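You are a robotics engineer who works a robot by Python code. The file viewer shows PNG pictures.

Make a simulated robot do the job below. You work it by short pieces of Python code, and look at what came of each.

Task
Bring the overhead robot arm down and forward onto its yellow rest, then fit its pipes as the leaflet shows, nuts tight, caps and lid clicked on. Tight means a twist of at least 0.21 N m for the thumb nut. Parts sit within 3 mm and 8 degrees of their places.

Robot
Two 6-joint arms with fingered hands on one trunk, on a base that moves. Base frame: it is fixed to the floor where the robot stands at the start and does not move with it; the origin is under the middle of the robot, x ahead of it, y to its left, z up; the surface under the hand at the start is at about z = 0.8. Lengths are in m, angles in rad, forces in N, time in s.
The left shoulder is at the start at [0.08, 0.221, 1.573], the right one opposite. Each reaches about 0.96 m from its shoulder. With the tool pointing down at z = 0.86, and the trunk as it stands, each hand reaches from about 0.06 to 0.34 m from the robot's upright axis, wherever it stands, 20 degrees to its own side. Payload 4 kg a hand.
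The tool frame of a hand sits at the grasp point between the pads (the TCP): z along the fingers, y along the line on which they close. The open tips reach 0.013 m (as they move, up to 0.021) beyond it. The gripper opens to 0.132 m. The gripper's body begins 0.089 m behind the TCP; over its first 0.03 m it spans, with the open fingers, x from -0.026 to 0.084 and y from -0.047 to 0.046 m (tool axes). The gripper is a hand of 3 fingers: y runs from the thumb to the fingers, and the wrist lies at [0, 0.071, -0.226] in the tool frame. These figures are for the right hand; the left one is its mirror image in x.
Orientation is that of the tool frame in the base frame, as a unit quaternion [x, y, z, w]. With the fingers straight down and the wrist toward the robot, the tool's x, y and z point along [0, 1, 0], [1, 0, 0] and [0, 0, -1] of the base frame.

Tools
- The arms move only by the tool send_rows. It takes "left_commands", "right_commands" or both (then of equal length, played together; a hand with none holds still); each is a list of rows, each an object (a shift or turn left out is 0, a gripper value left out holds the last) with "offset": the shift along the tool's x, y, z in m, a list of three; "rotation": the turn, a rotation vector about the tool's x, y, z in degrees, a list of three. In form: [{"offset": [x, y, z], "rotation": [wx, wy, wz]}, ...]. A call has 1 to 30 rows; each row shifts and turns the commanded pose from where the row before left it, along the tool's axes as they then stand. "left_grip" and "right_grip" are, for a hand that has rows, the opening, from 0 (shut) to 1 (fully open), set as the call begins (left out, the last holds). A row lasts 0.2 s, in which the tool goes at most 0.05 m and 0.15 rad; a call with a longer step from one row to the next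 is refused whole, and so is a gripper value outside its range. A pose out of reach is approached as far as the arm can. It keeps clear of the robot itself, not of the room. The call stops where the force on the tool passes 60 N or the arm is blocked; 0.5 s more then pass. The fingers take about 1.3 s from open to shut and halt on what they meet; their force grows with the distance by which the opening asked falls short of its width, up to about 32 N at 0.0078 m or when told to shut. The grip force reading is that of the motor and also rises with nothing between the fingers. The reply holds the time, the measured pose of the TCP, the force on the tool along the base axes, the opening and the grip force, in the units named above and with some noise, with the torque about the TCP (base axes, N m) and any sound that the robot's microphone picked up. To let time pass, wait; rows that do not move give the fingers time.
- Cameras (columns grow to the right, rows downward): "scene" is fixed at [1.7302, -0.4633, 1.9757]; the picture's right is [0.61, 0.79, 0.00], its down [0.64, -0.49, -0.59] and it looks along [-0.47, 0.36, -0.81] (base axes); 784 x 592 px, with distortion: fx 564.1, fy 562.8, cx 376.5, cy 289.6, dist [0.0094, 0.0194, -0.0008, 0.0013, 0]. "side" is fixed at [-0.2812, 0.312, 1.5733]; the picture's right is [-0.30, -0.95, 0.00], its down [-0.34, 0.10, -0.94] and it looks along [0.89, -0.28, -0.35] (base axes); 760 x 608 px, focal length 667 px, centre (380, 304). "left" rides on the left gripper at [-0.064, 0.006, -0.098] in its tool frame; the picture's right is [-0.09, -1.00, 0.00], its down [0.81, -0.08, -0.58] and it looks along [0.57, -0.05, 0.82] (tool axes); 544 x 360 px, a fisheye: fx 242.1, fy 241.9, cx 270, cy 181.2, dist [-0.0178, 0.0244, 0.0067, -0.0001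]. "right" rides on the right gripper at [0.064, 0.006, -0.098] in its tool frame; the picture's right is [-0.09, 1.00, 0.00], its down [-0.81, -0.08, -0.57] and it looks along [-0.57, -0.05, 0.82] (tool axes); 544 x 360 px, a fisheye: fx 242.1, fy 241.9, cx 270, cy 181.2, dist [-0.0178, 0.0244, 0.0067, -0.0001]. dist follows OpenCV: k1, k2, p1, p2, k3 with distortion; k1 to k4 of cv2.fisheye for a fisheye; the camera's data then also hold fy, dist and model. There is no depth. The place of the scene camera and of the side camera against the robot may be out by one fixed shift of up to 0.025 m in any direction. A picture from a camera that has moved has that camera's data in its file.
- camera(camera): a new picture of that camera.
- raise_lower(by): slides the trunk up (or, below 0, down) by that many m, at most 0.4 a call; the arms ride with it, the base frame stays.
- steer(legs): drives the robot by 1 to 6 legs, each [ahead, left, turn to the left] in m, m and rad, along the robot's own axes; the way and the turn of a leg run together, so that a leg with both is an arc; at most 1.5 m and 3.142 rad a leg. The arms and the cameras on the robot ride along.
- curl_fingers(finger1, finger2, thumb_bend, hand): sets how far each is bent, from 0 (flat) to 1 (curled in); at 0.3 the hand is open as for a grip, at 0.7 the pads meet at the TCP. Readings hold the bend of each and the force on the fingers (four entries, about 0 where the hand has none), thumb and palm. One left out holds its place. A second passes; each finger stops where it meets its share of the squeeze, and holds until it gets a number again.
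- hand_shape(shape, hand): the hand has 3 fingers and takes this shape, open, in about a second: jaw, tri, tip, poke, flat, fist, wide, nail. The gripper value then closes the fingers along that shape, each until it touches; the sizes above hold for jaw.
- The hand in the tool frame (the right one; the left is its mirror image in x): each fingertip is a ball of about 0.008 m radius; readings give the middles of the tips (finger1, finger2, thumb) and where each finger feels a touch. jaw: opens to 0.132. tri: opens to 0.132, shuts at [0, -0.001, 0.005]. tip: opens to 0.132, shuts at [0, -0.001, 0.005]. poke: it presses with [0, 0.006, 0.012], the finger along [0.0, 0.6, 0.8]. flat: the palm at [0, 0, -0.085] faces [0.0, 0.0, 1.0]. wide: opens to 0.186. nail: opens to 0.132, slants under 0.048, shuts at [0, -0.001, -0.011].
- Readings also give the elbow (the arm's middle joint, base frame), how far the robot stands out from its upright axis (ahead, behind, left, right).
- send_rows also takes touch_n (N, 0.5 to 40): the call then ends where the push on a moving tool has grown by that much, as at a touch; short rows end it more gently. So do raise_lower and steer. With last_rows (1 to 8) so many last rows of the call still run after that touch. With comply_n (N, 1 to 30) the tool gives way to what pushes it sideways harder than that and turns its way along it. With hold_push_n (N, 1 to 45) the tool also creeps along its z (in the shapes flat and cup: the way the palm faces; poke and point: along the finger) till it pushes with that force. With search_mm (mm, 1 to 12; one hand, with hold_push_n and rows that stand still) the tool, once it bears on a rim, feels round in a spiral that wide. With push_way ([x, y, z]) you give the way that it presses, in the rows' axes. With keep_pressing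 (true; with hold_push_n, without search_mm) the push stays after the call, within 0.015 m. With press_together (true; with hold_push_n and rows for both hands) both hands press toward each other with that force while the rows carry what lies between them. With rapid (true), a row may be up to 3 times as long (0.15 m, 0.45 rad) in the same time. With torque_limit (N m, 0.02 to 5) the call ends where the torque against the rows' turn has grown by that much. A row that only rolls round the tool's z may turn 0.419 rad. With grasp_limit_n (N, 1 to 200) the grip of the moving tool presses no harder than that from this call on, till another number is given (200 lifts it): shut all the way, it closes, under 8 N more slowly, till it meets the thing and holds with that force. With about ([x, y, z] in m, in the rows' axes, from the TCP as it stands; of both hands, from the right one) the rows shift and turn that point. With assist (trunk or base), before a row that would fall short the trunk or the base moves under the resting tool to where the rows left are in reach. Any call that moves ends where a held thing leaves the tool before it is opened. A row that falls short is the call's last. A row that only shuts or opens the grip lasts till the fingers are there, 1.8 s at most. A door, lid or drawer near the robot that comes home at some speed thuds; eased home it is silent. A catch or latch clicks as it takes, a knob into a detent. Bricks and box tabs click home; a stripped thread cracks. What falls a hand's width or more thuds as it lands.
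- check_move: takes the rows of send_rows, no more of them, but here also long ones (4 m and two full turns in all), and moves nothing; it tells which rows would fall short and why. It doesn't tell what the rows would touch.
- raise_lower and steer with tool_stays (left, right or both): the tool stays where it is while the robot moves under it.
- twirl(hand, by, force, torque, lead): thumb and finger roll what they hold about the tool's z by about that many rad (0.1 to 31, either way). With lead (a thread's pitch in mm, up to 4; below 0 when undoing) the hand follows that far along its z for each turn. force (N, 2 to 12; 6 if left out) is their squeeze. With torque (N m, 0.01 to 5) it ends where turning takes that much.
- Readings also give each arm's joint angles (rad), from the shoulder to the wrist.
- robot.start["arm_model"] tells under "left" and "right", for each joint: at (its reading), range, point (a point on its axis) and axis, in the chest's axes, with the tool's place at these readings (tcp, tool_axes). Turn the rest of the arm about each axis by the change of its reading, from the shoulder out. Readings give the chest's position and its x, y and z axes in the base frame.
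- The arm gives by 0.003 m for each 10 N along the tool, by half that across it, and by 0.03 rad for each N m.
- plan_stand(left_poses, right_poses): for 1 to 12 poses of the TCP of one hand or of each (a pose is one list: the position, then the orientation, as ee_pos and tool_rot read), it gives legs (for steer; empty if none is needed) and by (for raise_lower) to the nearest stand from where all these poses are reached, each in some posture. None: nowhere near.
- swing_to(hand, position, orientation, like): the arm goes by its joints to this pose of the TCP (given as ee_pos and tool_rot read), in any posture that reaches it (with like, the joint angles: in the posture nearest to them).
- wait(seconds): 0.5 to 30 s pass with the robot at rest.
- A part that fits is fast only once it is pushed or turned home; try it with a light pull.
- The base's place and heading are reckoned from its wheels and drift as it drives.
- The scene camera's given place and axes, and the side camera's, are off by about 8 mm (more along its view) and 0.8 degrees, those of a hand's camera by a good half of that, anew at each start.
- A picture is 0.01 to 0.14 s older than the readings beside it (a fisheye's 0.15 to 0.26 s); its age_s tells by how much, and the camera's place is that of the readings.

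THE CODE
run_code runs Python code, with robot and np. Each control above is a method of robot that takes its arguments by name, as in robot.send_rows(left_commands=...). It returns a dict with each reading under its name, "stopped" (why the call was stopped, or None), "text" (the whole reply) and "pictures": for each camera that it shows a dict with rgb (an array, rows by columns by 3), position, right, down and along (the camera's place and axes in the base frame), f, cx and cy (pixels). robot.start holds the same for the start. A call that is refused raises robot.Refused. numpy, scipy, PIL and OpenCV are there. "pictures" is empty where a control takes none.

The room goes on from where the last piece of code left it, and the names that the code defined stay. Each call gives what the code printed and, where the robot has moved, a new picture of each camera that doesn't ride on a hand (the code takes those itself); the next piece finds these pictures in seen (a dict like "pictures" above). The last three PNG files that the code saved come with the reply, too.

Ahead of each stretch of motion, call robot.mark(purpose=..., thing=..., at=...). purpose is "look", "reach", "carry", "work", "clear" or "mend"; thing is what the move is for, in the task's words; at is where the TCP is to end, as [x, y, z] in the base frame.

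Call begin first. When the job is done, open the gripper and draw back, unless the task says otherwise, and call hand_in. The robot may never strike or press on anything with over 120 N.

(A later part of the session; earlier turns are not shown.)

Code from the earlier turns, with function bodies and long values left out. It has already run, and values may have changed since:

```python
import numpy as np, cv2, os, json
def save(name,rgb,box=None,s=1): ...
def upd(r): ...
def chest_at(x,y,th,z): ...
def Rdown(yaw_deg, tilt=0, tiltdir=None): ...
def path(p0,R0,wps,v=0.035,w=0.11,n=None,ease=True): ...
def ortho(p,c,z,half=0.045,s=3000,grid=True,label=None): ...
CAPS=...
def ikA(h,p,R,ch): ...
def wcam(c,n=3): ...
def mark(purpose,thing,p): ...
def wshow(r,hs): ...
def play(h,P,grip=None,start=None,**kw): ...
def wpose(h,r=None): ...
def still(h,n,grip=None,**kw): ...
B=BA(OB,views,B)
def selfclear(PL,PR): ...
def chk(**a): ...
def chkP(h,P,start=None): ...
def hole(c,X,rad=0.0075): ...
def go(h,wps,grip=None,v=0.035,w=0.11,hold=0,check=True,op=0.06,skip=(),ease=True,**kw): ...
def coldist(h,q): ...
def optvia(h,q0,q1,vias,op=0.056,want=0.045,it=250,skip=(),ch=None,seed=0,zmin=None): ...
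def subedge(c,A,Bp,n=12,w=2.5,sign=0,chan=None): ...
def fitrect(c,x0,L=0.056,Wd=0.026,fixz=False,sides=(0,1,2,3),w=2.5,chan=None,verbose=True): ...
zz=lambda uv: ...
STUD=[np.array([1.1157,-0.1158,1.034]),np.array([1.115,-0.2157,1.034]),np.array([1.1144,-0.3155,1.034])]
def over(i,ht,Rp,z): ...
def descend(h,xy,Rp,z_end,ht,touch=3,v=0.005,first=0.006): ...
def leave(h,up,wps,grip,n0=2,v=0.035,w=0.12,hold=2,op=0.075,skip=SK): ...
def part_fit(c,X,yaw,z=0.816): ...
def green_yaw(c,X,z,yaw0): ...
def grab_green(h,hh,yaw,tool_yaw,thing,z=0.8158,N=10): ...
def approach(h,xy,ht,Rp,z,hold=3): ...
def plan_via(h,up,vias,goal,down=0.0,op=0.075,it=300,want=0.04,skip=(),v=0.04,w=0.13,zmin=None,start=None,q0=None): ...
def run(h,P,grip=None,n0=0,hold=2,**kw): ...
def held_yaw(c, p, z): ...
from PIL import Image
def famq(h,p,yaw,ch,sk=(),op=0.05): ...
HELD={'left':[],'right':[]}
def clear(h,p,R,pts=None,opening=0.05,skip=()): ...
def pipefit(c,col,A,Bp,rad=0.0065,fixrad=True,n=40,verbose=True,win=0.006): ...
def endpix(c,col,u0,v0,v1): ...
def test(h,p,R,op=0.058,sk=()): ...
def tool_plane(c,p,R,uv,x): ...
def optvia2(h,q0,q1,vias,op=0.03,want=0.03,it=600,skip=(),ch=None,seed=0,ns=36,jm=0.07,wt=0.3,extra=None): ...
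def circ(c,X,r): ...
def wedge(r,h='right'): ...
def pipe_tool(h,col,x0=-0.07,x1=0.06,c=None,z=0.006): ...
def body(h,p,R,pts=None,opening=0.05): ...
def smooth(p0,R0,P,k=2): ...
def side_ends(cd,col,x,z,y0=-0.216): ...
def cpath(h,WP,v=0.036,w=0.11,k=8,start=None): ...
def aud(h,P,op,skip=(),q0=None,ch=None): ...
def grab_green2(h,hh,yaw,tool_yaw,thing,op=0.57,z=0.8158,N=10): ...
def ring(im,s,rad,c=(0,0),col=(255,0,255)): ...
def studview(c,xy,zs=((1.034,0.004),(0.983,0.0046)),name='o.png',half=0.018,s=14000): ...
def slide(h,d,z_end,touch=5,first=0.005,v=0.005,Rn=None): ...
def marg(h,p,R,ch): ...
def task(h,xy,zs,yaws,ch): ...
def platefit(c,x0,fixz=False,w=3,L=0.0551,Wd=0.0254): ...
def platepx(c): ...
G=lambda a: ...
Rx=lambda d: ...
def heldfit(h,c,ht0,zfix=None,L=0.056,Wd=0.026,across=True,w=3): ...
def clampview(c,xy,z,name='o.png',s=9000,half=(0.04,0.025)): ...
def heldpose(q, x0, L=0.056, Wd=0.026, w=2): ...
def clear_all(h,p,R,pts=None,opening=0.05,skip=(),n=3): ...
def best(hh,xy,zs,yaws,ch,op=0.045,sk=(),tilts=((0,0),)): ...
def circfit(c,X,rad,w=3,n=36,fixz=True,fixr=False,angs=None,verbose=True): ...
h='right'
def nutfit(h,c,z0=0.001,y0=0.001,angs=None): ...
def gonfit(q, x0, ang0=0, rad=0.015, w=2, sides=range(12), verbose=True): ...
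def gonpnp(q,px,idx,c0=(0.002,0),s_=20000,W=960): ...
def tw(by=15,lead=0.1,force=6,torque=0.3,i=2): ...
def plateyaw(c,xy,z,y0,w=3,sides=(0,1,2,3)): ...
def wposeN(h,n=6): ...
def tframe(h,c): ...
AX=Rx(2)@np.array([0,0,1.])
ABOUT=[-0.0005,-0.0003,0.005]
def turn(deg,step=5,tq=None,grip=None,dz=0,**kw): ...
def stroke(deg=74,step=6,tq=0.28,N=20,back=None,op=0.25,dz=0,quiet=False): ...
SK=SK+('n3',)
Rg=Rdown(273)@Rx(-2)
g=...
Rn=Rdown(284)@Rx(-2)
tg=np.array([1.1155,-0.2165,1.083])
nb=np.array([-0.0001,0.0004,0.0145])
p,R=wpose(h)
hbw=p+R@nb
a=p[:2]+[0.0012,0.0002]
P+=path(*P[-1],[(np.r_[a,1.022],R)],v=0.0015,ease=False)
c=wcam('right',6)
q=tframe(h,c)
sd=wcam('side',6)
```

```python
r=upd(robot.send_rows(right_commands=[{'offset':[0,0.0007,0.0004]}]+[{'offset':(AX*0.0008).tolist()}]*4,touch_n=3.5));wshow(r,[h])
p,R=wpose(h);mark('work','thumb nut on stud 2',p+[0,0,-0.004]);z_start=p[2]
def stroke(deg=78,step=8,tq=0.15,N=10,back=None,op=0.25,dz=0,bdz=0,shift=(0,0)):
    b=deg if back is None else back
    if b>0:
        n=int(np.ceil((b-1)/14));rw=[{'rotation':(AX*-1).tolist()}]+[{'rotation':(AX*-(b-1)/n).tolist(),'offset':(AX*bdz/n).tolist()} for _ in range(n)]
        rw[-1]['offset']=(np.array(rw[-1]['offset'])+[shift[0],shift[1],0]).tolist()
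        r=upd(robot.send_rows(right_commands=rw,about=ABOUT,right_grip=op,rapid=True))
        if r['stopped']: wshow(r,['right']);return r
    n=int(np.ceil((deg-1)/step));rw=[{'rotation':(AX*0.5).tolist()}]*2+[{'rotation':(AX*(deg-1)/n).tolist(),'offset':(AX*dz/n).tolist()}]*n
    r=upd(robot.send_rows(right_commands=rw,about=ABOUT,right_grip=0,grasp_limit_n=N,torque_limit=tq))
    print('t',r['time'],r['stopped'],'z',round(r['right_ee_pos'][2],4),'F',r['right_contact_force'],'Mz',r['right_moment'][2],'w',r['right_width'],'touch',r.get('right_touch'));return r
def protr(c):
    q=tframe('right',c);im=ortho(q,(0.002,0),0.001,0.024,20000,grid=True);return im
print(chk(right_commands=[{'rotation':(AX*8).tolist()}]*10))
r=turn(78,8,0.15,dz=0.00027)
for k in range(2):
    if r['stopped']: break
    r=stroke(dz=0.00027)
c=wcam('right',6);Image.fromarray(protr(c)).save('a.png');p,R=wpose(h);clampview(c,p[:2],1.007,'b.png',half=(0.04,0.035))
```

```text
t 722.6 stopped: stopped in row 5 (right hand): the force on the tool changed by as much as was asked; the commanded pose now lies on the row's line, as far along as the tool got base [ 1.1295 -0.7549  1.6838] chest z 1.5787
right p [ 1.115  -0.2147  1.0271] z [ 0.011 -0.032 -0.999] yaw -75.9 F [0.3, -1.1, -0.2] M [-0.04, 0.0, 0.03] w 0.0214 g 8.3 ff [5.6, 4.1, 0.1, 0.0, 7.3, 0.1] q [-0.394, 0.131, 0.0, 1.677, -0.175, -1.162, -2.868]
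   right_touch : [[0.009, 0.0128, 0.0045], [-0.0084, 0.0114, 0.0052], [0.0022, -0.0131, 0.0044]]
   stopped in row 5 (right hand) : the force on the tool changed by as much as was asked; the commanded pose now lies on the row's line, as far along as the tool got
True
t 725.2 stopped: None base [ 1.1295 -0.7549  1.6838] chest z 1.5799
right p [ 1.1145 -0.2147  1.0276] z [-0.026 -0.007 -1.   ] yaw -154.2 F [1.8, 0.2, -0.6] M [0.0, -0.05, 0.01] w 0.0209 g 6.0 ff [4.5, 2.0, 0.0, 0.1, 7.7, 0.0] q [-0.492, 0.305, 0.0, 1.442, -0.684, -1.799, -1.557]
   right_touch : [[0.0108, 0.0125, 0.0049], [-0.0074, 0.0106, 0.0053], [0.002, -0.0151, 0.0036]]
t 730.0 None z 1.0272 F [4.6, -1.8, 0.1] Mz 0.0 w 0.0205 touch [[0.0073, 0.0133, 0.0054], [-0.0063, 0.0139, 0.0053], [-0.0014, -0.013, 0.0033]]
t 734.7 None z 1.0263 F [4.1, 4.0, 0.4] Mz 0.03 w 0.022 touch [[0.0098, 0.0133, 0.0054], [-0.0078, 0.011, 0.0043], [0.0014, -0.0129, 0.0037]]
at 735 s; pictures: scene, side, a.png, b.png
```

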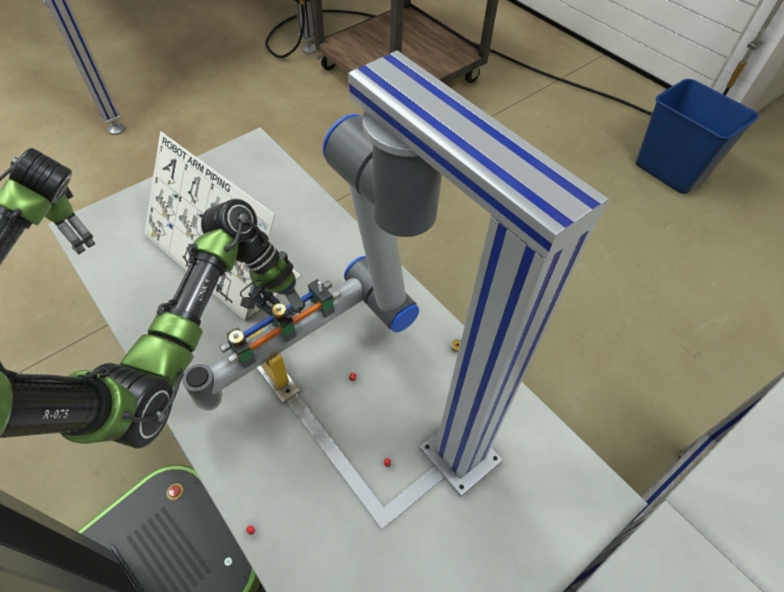

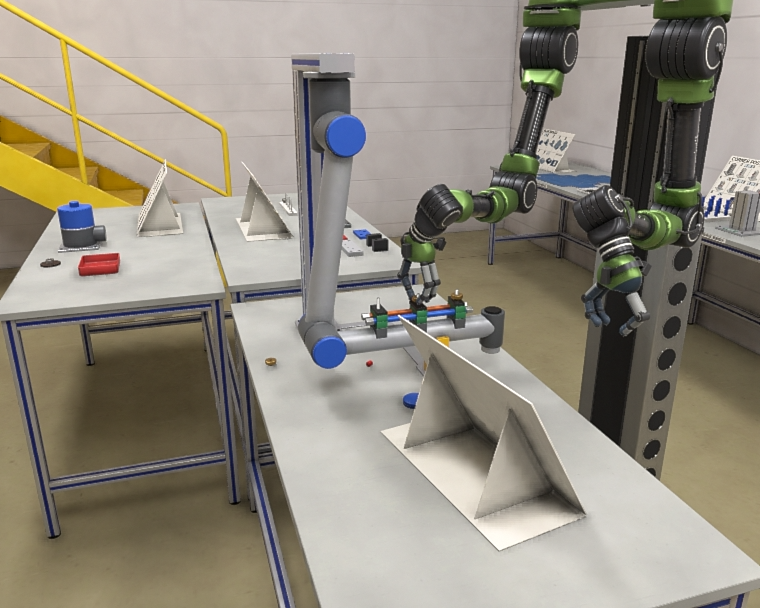

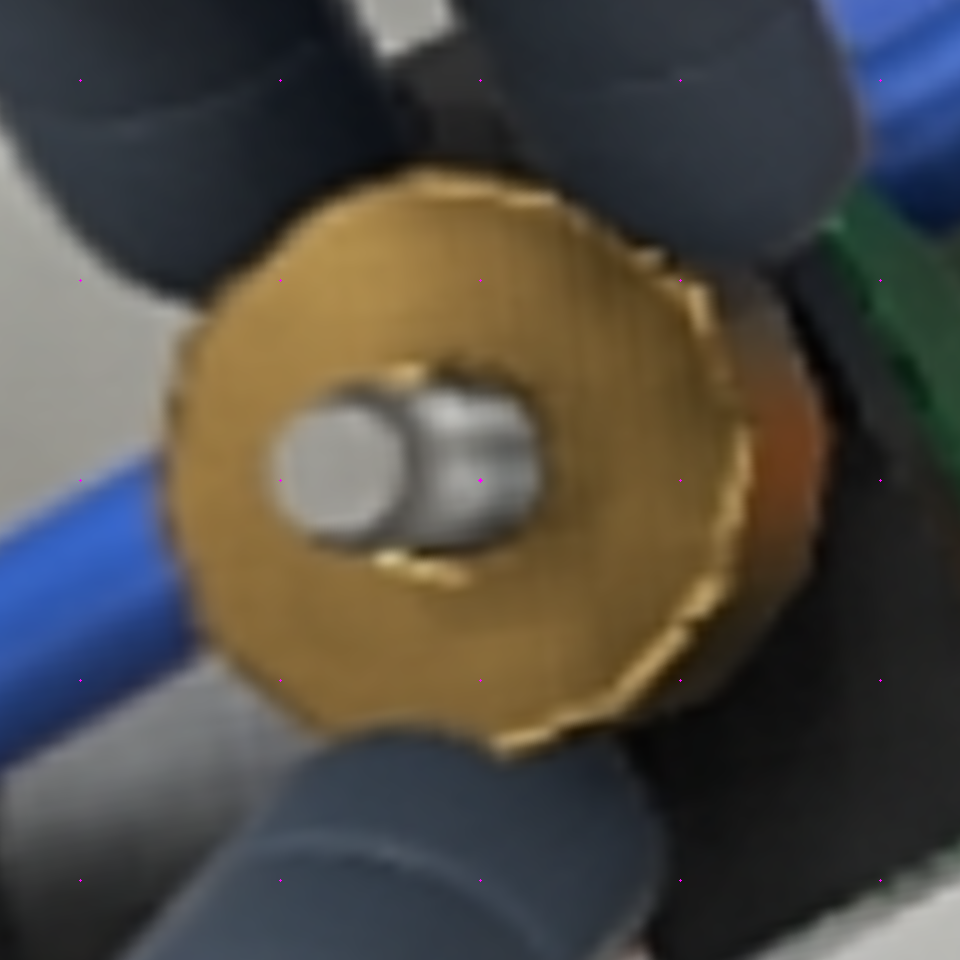

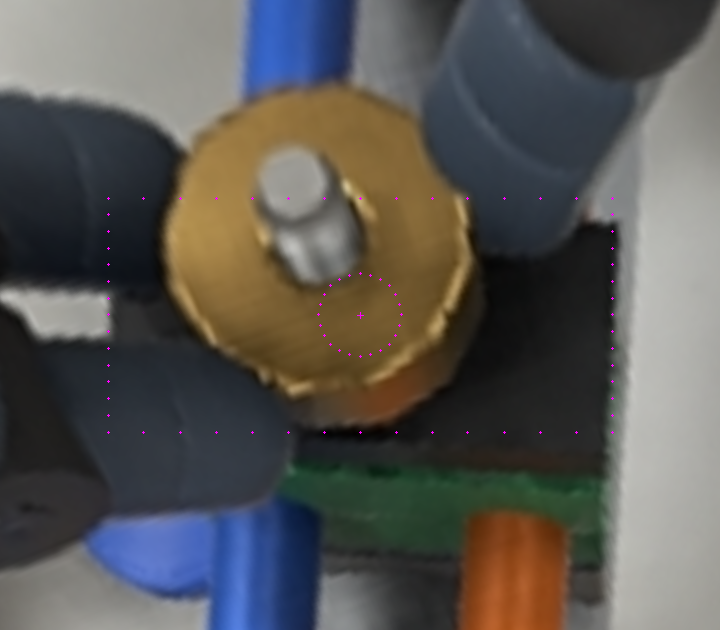

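```python
for k in range(10):
    r=stroke(dz=0.00027)
    if r['stopped'] or abs(r['right_moment'][2])>0.09 or np.linalg.norm(r['right_contact_force'])>10: break
c=wcam('right',6);Image.fromarray(protr(c)).save('a.png');p,R=wpose(h);clampview(c,p[:2],1.007,'b.png',half=(0.04,0.035));print(k,p,R[:,2])
```

```text
t 740.3 None z 1.0275 F [4.3, 0.0, 0.9] Mz 0.01 w 0.0219 touch [[0.0081, 0.0143, 0.0049], [-0.0065, 0.0131, 0.0035], [0.0, -0.0126, 0.0044]]
t 746.5 None z 1.0274 F [1.8, 3.2, 2.9] Mz 0.01 w 0.0222 touch [[0.0096, 0.0118, 0.0052], [-0.0084, 0.0122, 0.0045], [-0.0014, -0.0136, 0.0037]]
t 751.4 None z 1.0273 F [4.2, 0.2, -0.5] Mz -0.02 w 0.0222 touch [[0.0067, 0.0153, 0.0045], [-0.0073, 0.013, 0.0039], [-0.0008, -0.0134, 0.0035]]
t 756.1 None z 1.0265 F [3.9, 0.4, -0.7] Mz 0.01 w 0.0214 touch [[0.0094, 0.0132, 0.0047], [-0.0089, 0.0119, 0.005], [0.0018, -0.0134, 0.0043]]
t 761.7 None z 1.026 F [4.9, 1.3, 0.7] Mz 0.04 w 0.0201 touch [[0.0078, 0.0131, 0.0046], [-0.0067, 0.0134, 0.0047], [0.0002, -0.0131, 0.0037]]
t 767.4 None z 1.0271 F [3.0, 2.9, -0.7] Mz 0.03 w 0.0233 touch [[0.0093, 0.0136, 0.0032], [-0.0084, 0.0111, 0.0043], [0.0018, -0.014, 0.0036]]
t 772.6 None z 1.0267 F [0.9, -1.7, 0.2] Mz 0.02 w 0.0218 touch [[0.007, 0.0119, 0.0052], [-0.0073, 0.0116, 0.0049], [0.0005, -0.0144, 0.0042]]
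t 777.3 None z 1.0273 F [3.1, 4.4, -0.5] Mz 0.03 w 0.0222 touch [[0.0087, 0.0116, 0.005], [-0.009, 0.0116, 0.0054], [0.0021, -0.0147, 0.0042]]
t 783.1 None z 1.0265 F [2.2, 0.7, 0.6] Mz 0.04 w 0.0227 touch [[0.0077, 0.0123, 0.0052], [-0.0068, 0.0129, 0.0041], [-0.0002, -0.013, 0.004]]
t 787.9 None z 1.0262 F [4.9, 1.8, 0.0] Mz 0.04 w 0.0221 touch [[0.0092, 0.0115, 0.0057], [-0.0083, 0.0118, 0.0045], [0.0003, -0.0137, 0.004]]
9 [ 1.1154 -0.2166  1.0268] [-0.0334 -0.0134 -0.9994]
at 788 s; pictures: scene, side, a.png, b.png
```

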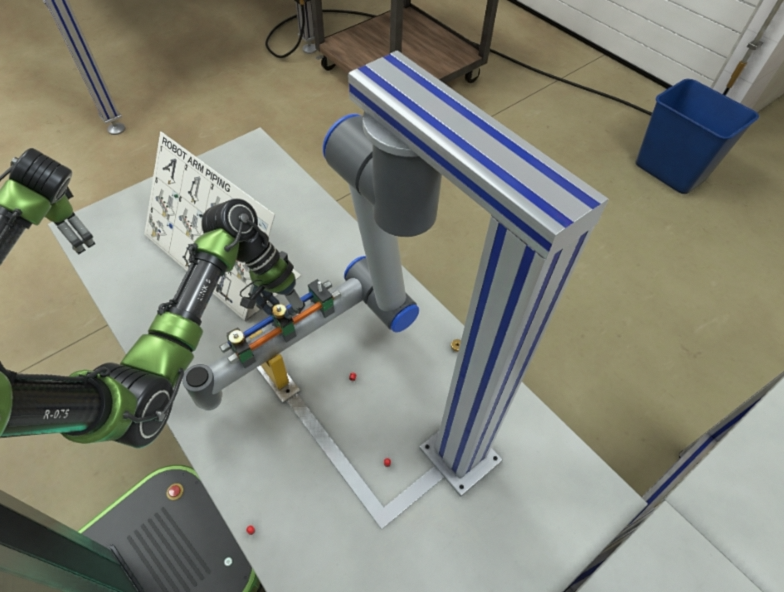

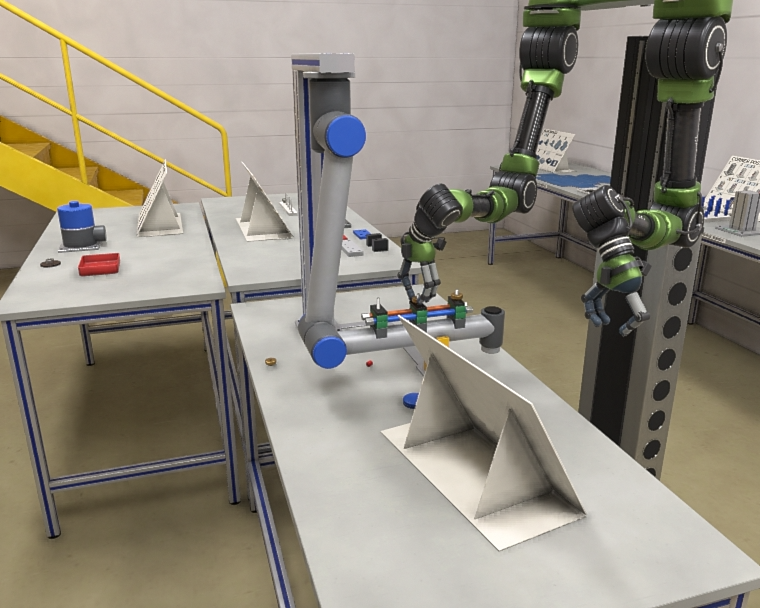

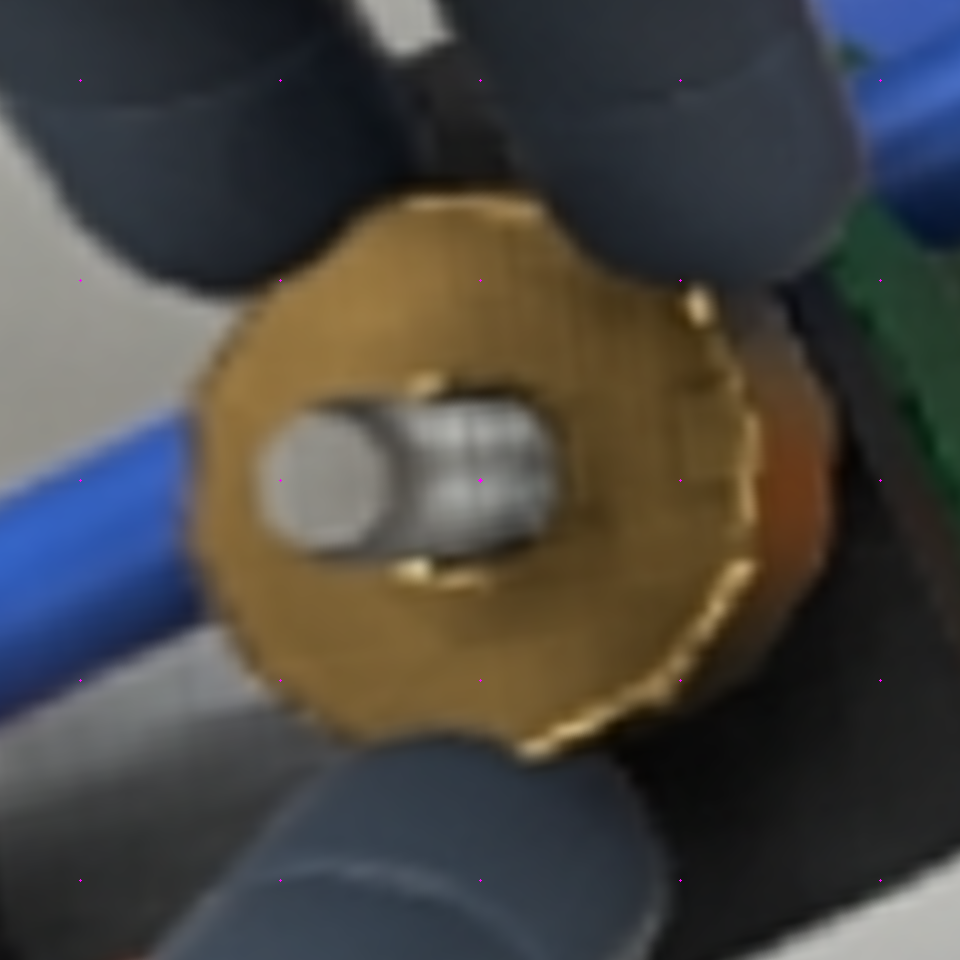

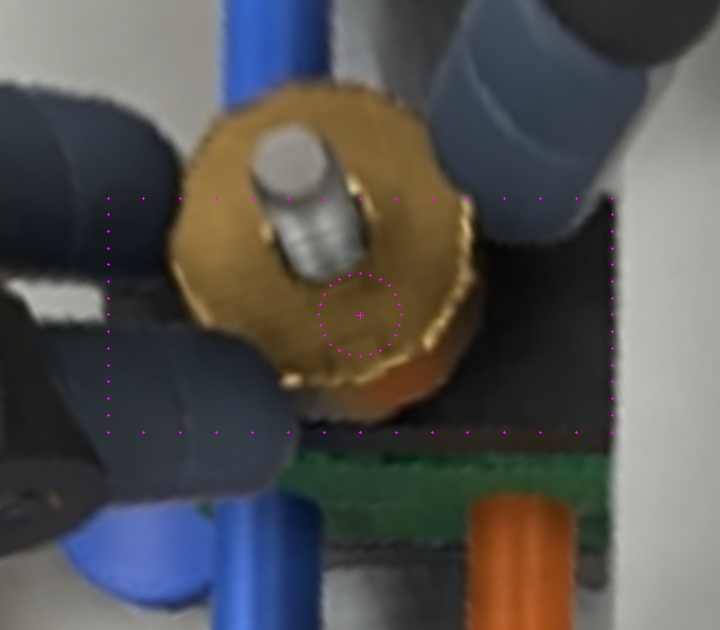

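```python
def stroke(deg=78,step=8,tq=0.15,N=10,back=None,op=0.25,bdz=0,shift=(0,0)):
    b=deg if back is None else back
    if b>0:
        n=int(np.ceil((b-3)/15));rw=[{'rotation':(AX*-0.5).tolist()},{'rotation':(AX*-2.5).tolist()}]+[{'rotation':(AX*-(b-3)/n).tolist()} for _ in range(n)]
        rw[-1]['offset']=(AX*bdz+[shift[0],shift[1],0]).tolist()
        r=upd(robot.send_rows(right_commands=rw,about=ABOUT,right_grip=op,rapid=True))
        if r['stopped']: wshow(r,['right']);return r
    n=int(np.ceil((deg-1)/step));rw=[{'rotation':(AX*0.5).tolist()}]*2+[{'rotation':(AX*(deg-1)/n).tolist()}]*n
    r=upd(robot.send_rows(right_commands=rw,about=ABOUT,right_grip=0,grasp_limit_n=N,torque_limit=tq))
    print('t',r['time'],r['stopped'],'z',round(r['right_ee_pos'][2],4),'F',r['right_contact_force'],'Mz',r['right_moment'][2],'w',r['right_width'],'touch',r.get('right_touch'));return r
for k in range(6):
    r=stroke(N=14,bdz=0.0034 if k==0 else 0)
    if r['stopped'] or abs(r['right_moment'][2])>0.09 or np.linalg.norm(r['right_contact_force'])>10: break
c=wcam('right',6);Image.fromarray(protr(c)).save('a.png');p,R=wpose(h);clampview(c,p[:2],1.007,'b.png',half=(0.04,0.035));print(k,p,R[:,2])
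```

```text
t 793.5 None z 1.0231 F [5.3, 2.1, 0.2] Mz 0.04 w 0.0224 touch [[0.0084, 0.0128, 0.0043], [-0.0071, 0.0137, 0.004], [0.0001, -0.0128, 0.0035]]
t 799.1 None z 1.0229 F [3.5, 2.7, 0.1] Mz 0.03 w 0.0215 touch [[0.0098, 0.0131, 0.0032], [-0.0092, 0.0132, 0.005], [0.0017, -0.0134, 0.0042]]
t 804.3 None z 1.0235 F [4.8, 1.3, 0.4] Mz 0.05 w 0.0211 touch [[0.0078, 0.014, 0.0056], [-0.007, 0.013, 0.0035], [0.0006, -0.0125, 0.0045]]
t 810.0 None z 1.0223 F [2.0, 3.9, -0.3] Mz 0.05 w 0.0223 touch [[0.0101, 0.0127, 0.0053], [-0.0092, 0.0111, 0.0039], [0.0014, -0.0141, 0.0049]]
t 815.8 None z 1.0222 F [2.8, -1.1, 1.1] Mz 0.07 w 0.0226 touch [[0.0068, 0.0116, 0.0042], [-0.0082, 0.0121, 0.0043], [0.0006, -0.0142, 0.004]]
t 820.7 None z 1.0231 F [2.5, 1.4, 0.9] Mz 0.03 w 0.0228 touch [[0.0093, 0.0113, 0.0052], [-0.0092, 0.0119, 0.0048], [-0.0003, -0.0139, 0.0045]]
5 [ 1.1156 -0.2153  1.0219] [-0.0312 -0.0131 -0.9994]
at 821 s; pictures: scene, side, a.png, b.png
```

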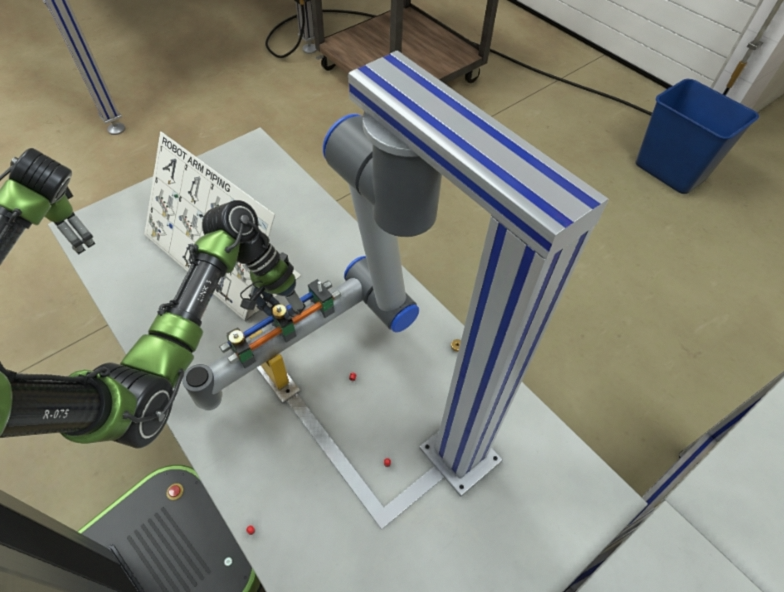

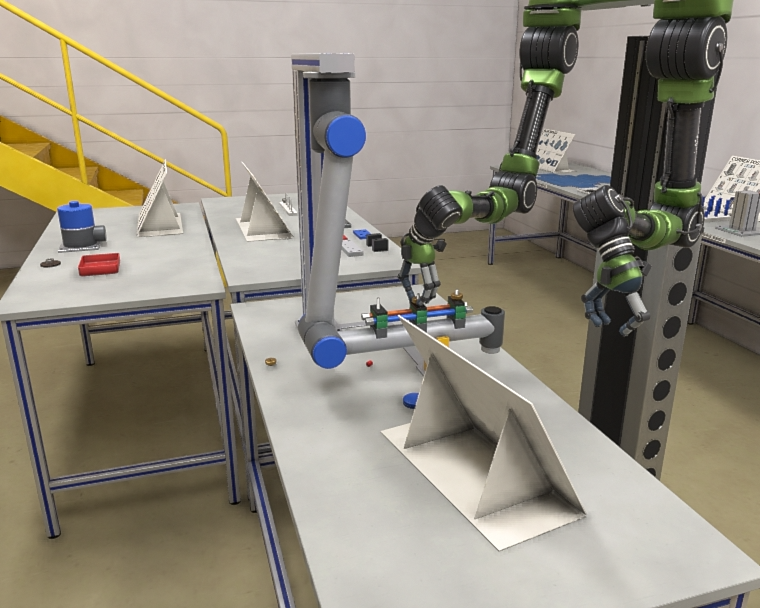

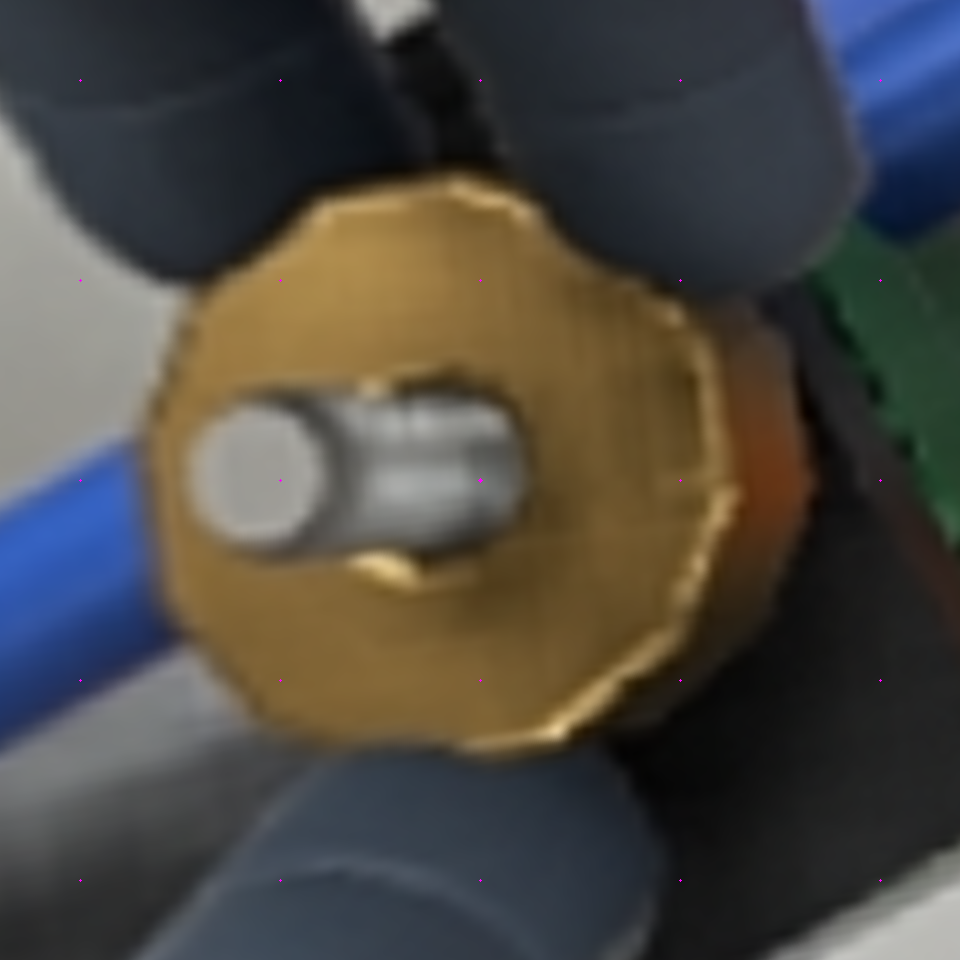

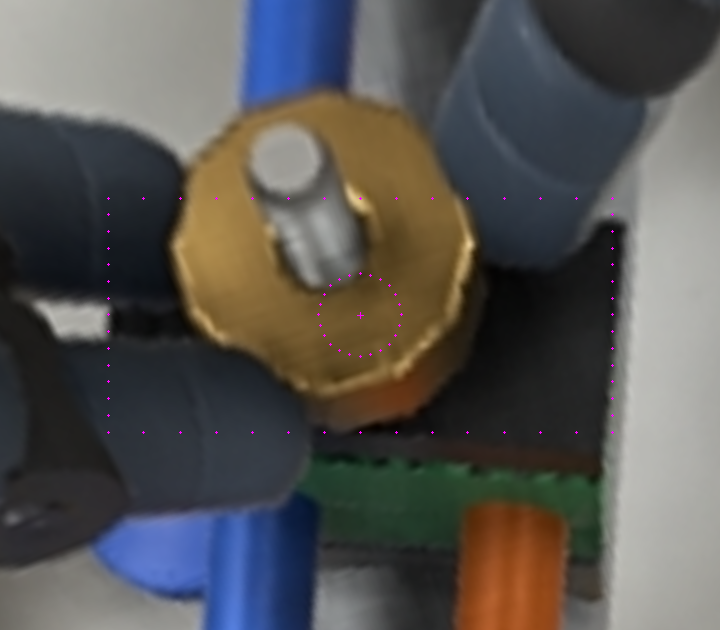

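```python
for k in range(5):
    r=stroke(N=22,step=6,tq=0.33)
    if r['stopped'] or abs(r['right_moment'][2])>0.11 or np.linalg.norm(r['right_contact_force'])>10: break
r=still(h,1)
c=wcam('right',6);Image.fromarray(protr(c)).save('a.png');p,R=wpose(h);clampview(c,p[:2],1.007,'b.png',half=(0.04,0.035));print(k,p,R[:,2])
```

```text
t 826.4 None z 1.0232 F [4.7, -0.4, 0.4] Mz 0.01 w 0.0225 touch [[0.0087, 0.013, 0.0037], [-0.0085, 0.0144, 0.0043], [-0.0005, -0.0122, 0.0034]]
t 832.6 None z 1.023 F [2.3, 4.7, -0.9] Mz 0.04 w 0.0217 touch [[0.0095, 0.013, 0.0047], [-0.0089, 0.0111, 0.0047], [0.0022, -0.0143, 0.0027]]
t 838.5 None z 1.0229 F [5.6, 0.4, 0.0] Mz 0.18 w 0.0219 touch [[0.0079, 0.013, 0.0034], [-0.0084, 0.0136, 0.0041], [0.0001, -0.0119, 0.0026]]
t 838.7 stopped: None base [ 1.1295 -0.7549  1.6838] chest z 1.5802
right p [ 1.1165 -0.2171  1.0226] z [-0.03  -0.014 -0.999] yaw -154.4 F [6.6, 0.5, 0.7] M [0.03, -0.06, 0.18] w 0.0219 g 22.0 ff [14.1, 9.1, 0.0, 0.0, 22.7, 0.1] q [-0.489, 0.305, 0.0, 1.428, -0.675, -1.792, -1.548]
   left_mean force : [-0.26, -0.21, 0.37]
   right_mean force : [6.33, -0.63, -0.8]
   right_touch : [[0.0082, 0.013, 0.0041], [-0.0085, 0.0138, 0.0043], [0.0001, -0.0112, 0.0025]]
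  tips [[0.0124, 0.0157, 0.004], [-0.012, 0.0183, 0.0043], [0.0005, -0.0183, 0.0031]]
2 [ 1.1165 -0.2171  1.0226] [-0.0301 -0.0142 -0.9994]
at 839 s; pictures: scene, side, a.png, b.png
```

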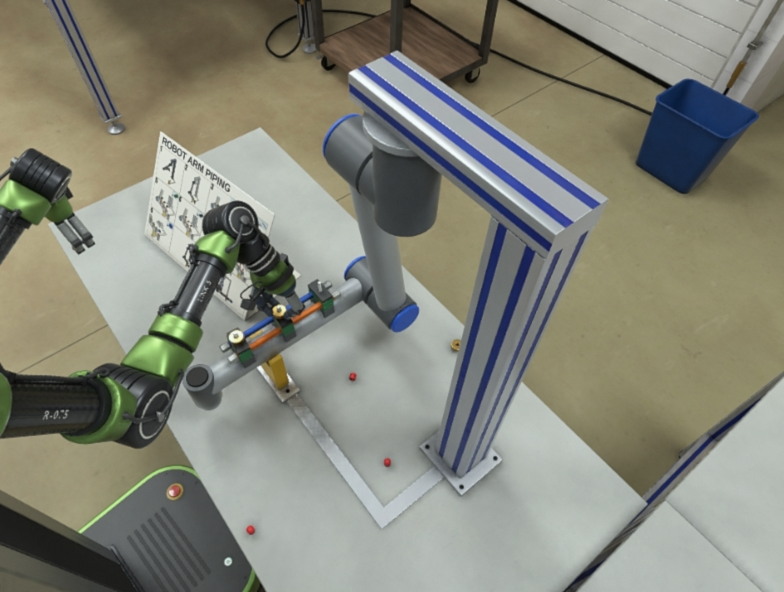

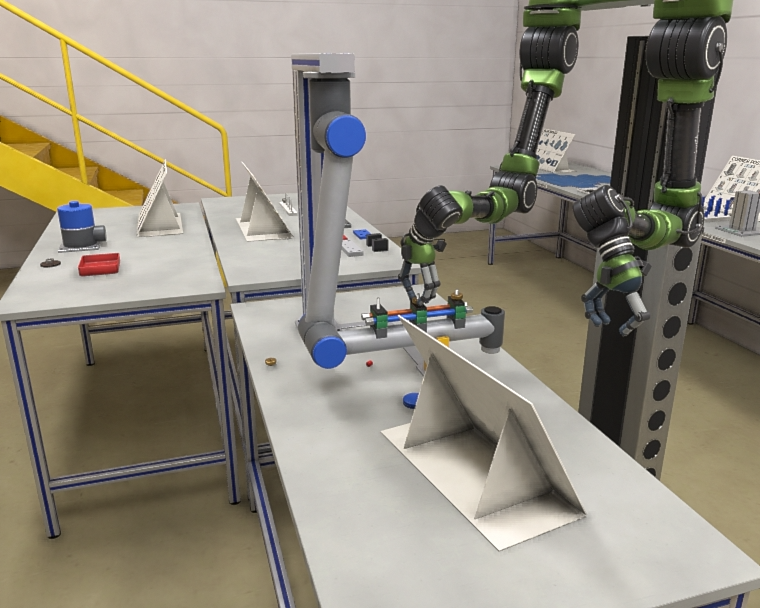

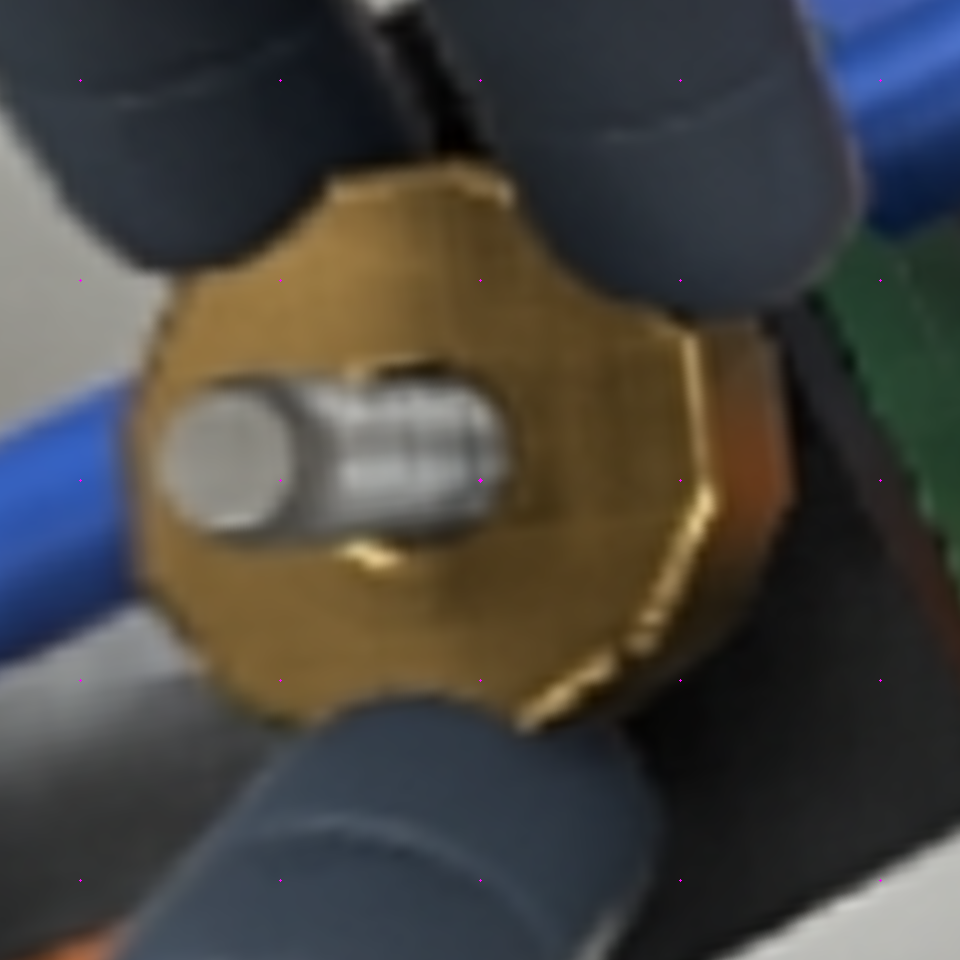

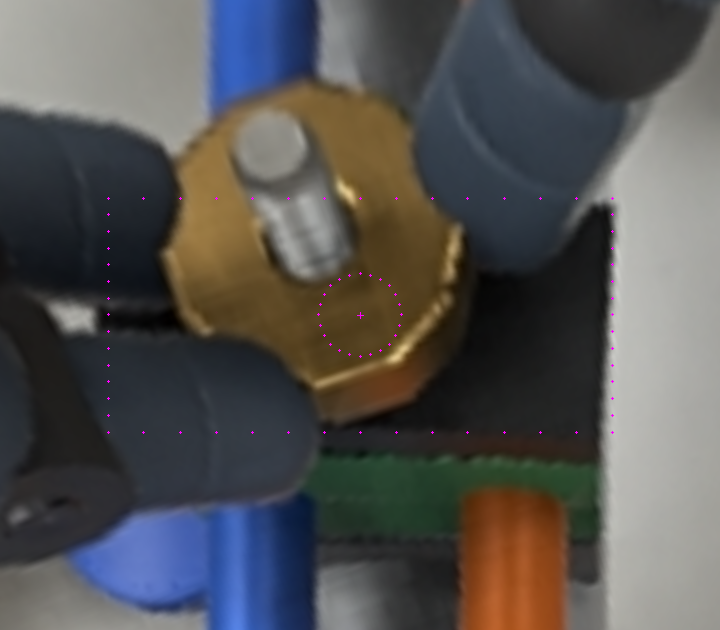

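```python
r=stroke(deg=60,back=76,N=26,step=4,tq=0.42,bdz=0.0007)
r=still(h,2)
c=wcam('right',6);Image.fromarray(protr(c)).save('a.png');p,R=wpose(h);clampview(c,p[:2],1.007,'b.png',half=(0.04,0.035));print([l for l in r['text'].split('\n') if 'sound' in l or 'hear' in l])
```

```text
t 847.3 None z 1.0221 F [5.1, -1.9, 0.4] Mz 0.32 w 0.0238 touch [[0.0081, 0.0117, 0.0036], [-0.0076, 0.0126, 0.004], [0.0001, -0.0134, 0.0027]]
t 847.9 stopped: None base [ 1.1295 -0.7549  1.6838] chest z 1.5798
right p [ 1.1163 -0.2161  1.0223] z [-0.028 -0.019 -0.999] yaw -138.0 F [3.9, -2.0, 0.8] M [0.0, 0.0, 0.35] w 0.0226 g 26.0 ff [19.0, 13.8, 0.0, 0.1, 24.7, 0.1] q [-0.489, 0.253, 0.0, 1.501, -0.66, -1.632, -1.782]
   left_mean force : [-0.17, -0.04, -0.2]
   right_mean force : [4.84, -2.11, 0.01]
   right_touch : [[0.0077, 0.0105, 0.0041], [-0.0081, 0.0124, 0.0044], [-0.0004, -0.0141, 0.0025]]
  tips [[0.0115, 0.0152, 0.0042], [-0.0118, 0.0171, 0.0042], [-0.0002, -0.0187, 0.0029]]
[]
at 848 s; pictures: scene, side, a.png, b.png
```

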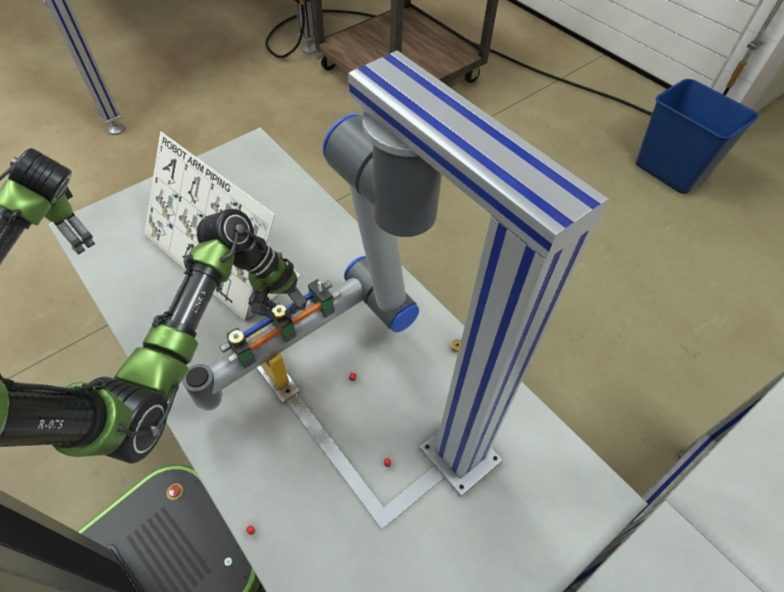

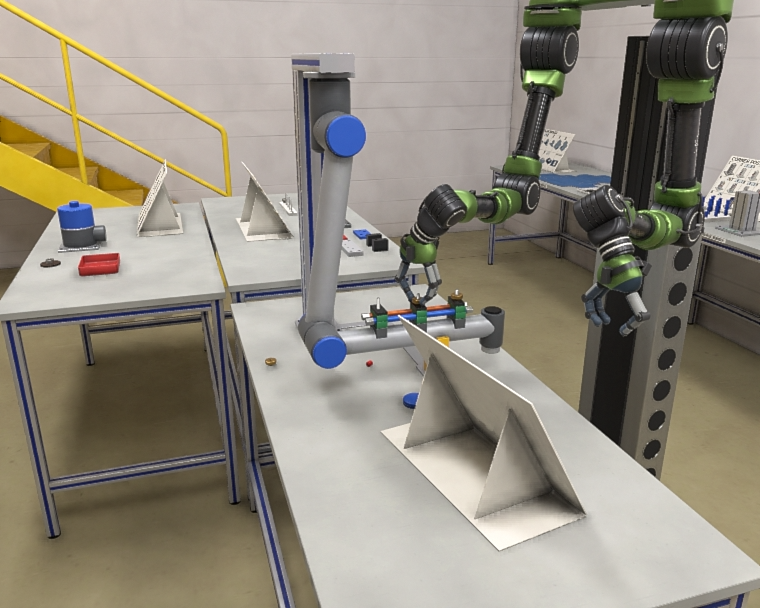

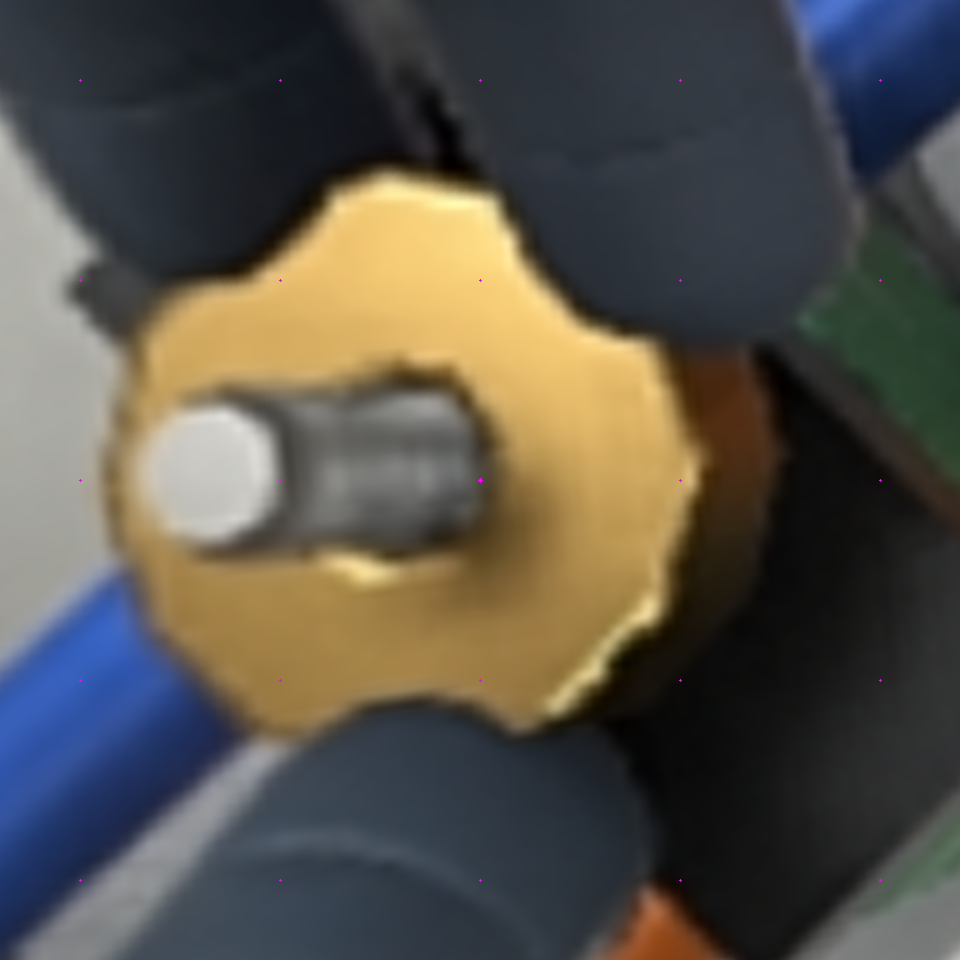

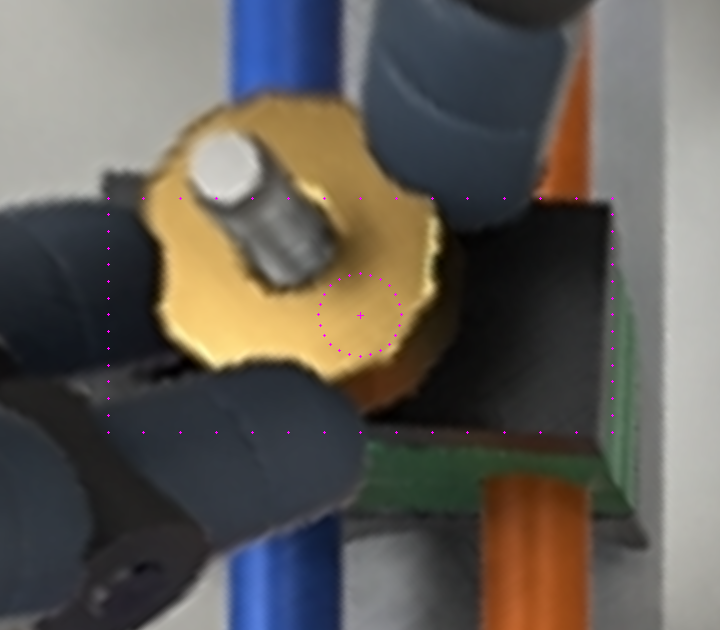

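```python
CAPS['n2']=(np.array([1.115,-0.217,1.014]),np.array([1.115,-0.217,1.015]),0.016);SK=SK+('n2',)
def Rhor(az):
    z=np.array([np.cos(np.radians(az)),np.sin(np.radians(az)),0]);x=np.array([0,0,-1.]);return np.c_[x,np.cross(z,x),z]
def okpose(hh,p,R,c_,op=0.04,sk=(),branch=None):
    best_=(-1,None)
    for q,mg,pts in ikA(hh,np.array(p,float),R,c_):
        if q[5]>0 or (branch and q[6]*branch<0): continue
        m=min(mg,(coldist(hh,q)-0.07)*5,q[3]-0.35,clear(hh,np.array(p,float),R,pts,op,sk)[0]*10)
        if m>best_[0]: best_=(round(float(m),2),round(float(q[6]),1))
    return best_
for bx,by,th,cz in [(1.13,-0.58,96.5,1.5),(1.13,-0.6,96.5,1.47),(1.17,-0.6,96.5,1.47),(1.2,-0.6,100,1.48),(1.2,-0.62,105,1.48),(1.17,-0.6,105,1.5),(1.2,-0.58,96.5,1.5)]:
    c_=chest_at(bx,by,np.radians(th),cz)
    n3=max([(min(okpose('right',(1.324,0.116,z),Rdown(y),c_,branch=-1)[0] for z in(0.814,0.86)),y) for y in range(200,295,5)])
    rng=[y for y in range(170,310,5) if okpose('right',(1.115,-0.116,1.025),Rdown(y)@Rx(-2),c_,0.035,SK,-1)[0]>0.08]
    print((bx,by,th,cz),'nut3',n3,'s1',(rng[0],rng[-1]) if rng else None,'cap1',okpose('right',(1.235,-0.13,0.814),Rdown(245),c_,0.03))
    print('    caps',[max([(min(okpose('right',np.r_[B['X'][k][:2],z],Rdown(y),c_,0.03)[0] for z in(0.814,0.85)),y) for y in range(90,290,15)]) for k in('cap2','cap3')],
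      'studs',[max([(min(okpose('right',np.r_[STUD[i][:2],z],Rdown(y),c_,0.03,SK,-1)[0] for z in(1.04,1.08)),y) for y in range(210,300,10)]) for i in range(3)],
      'hor',[max([(okpose('right',np.r_[STUD[i][:2],1.05],Rhor(a),c_,0.03,SK),a) for a in range(120,230,10)],key=lambda t:t[0][0]) for i in range(3)])
```

```text
(1.13, -0.58, 96.5, 1.5) nut3 (-0.07, 265) s1 (225, 285) cap1 (-0.07, -2.0)
    caps [(-0.07, 285), (-0.07, 240)] studs [(0.37, 270), (0.22, 270), (0.1, 270)] hor [((0.51, 0.3), 130), ((0.46, 0.8), 150), ((0.3, 0.6), 160)]
(1.13, -0.6, 96.5, 1.47) nut3 (-0.07, 265) s1 (230, 285) cap1 (-0.07, -2.1)
    caps [(-0.07, 285), (-0.07, 195)] studs [(0.31, 270), (0.21, 270), (0.06, 270)] hor [((0.5, 0.1), 120), ((0.47, 0.8), 150), ((0.32, 0.3), 150)]
(1.17, -0.6, 96.5, 1.47) nut3 (-0.07, 270) s1 (230, 290) cap1 (-0.07, -2.0)
    caps [(-0.07, 285), (-1, 285)] studs [(0.31, 270), (0.26, 280), (0.13, 280)] hor [((0.5, 0.0), 120), ((0.48, 0.4), 150), ((0.43, 0.2), 150)]
(1.2, -0.6, 100, 1.48) nut3 (-0.07, 270) s1 (230, 295) cap1 (-0.07, -1.9)
    caps [(-0.07, 285), (-0.07, 105)] studs [(0.32, 270), (0.28, 290), (0.16, 290)] hor [((0.5, 0.1), 120), ((0.48, 0.3), 150), ((0.46, 2.5), 180)]
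(1.2, -0.62, 105, 1.48) nut3 (-0.07, 270) s1 (230, 290) cap1 (-0.07, -2.0)
    caps [(-0.07, 285), (-0.07, 90)] studs [(0.32, 270), (0.27, 280), (0.16, 280)] hor [((0.47, 0.1), 120), ((0.48, 0.3), 150), ((0.47, 0.2), 150)]
(1.17, -0.6, 105, 1.5) nut3 (-0.07, 265) s1 (225, 290) cap1 (-0.07, -2.0)
    caps [(-0.07, 285), (-0.07, 180)] studs [(0.36, 270), (0.25, 270), (0.11, 280)] hor [((0.5, 0.2), 120), ((0.48, 0.5), 150), ((0.35, 0.5), 160)]
(1.2, -0.58, 96.5, 1.5) nut3 (-0.07, 270) s1 (230, 295) cap1 (-0.07, -1.9)
    caps [(-0.07, 285), (-0.07, 150)] studs [(0.36, 270), (0.32, 290), (0.21, 290)] hor [((0.52, 0.2), 130), ((0.51, 0.8), 160), ((0.46, 0.4), 160)]
at 848 s; pictures: none, as the robot has not moved
```

```python
HELD['right']=[]
for bx,by,th,cz in [(1.13,-0.58,96.5,1.5),(1.13,-0.6,96.5,1.47),(1.13,-0.62,96.5,1.44),(1.17,-0.6,96.5,1.47),(1.2,-0.6,100,1.48),(1.2,-0.62,105,1.48),(1.17,-0.6,105,1.5),(1.2,-0.58,96.5,1.5),(1.13,-0.6,105,1.5)]:
    c_=chest_at(bx,by,np.radians(th),cz)
    n3=max([(min(okpose('right',(1.324,0.116,z),Rdown(y),c_,branch=-1)[0] for z in(0.814,0.86)),y) for y in range(200,295,5)])
    print((bx,by,th,cz),'nut3',n3,'cap1',okpose('right',(1.235,-0.13,0.814),Rdown(245),c_,0.03),'caps',[max([(min(okpose('right',np.r_[B['X'][k][:2],z],Rdown(y),c_,0.03)[0] for z in(0.814,0.85)),y) for y in range(90,290,15)]) for k in('cap2','cap3')])
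```

```text
(1.13, -0.58, 96.5, 1.5) nut3 (0.32, 255) cap1 (0.25, -2.0) caps [(0.31, 165), (0.17, 135)]
(1.13, -0.6, 96.5, 1.47) nut3 (0.3, 255) cap1 (0.25, -2.1) caps [(0.31, 180), (0.11, 165)]
(1.13, -0.62, 96.5, 1.44) nut3 (0.28, 255) cap1 (0.25, -2.2) caps [(0.38, 180), (0.13, 180)]
(1.17, -0.6, 96.5, 1.47) nut3 (0.35, 255) cap1 (0.25, -2.0) caps [(0.32, 180), (-1, 285)]
(1.2, -0.6, 100, 1.48) nut3 (0.37, 255) cap1 (0.25, -1.9) caps [(0.28, 180), (0.03, 90)]
(1.2, -0.62, 105, 1.48) nut3 (0.36, 255) cap1 (0.25, -2.0) caps [(0.27, 180), (0.01, 90)]
(1.17, -0.6, 105, 1.5) nut3 (0.34, 255) cap1 (0.25, -2.0) caps [(0.26, 165), (0.1, 180)]
(1.2, -0.58, 96.5, 1.5) nut3 (0.34, 260) cap1 (0.25, -1.9) caps [(0.28, 180), (0.12, 90)]
(1.13, -0.6, 105, 1.5) nut3 (0.28, 255) cap1 (0.25, -2.1) caps [(0.27, 165), (0.21, 150)]
at 848 s; pictures: none, as the robot has not moved
```

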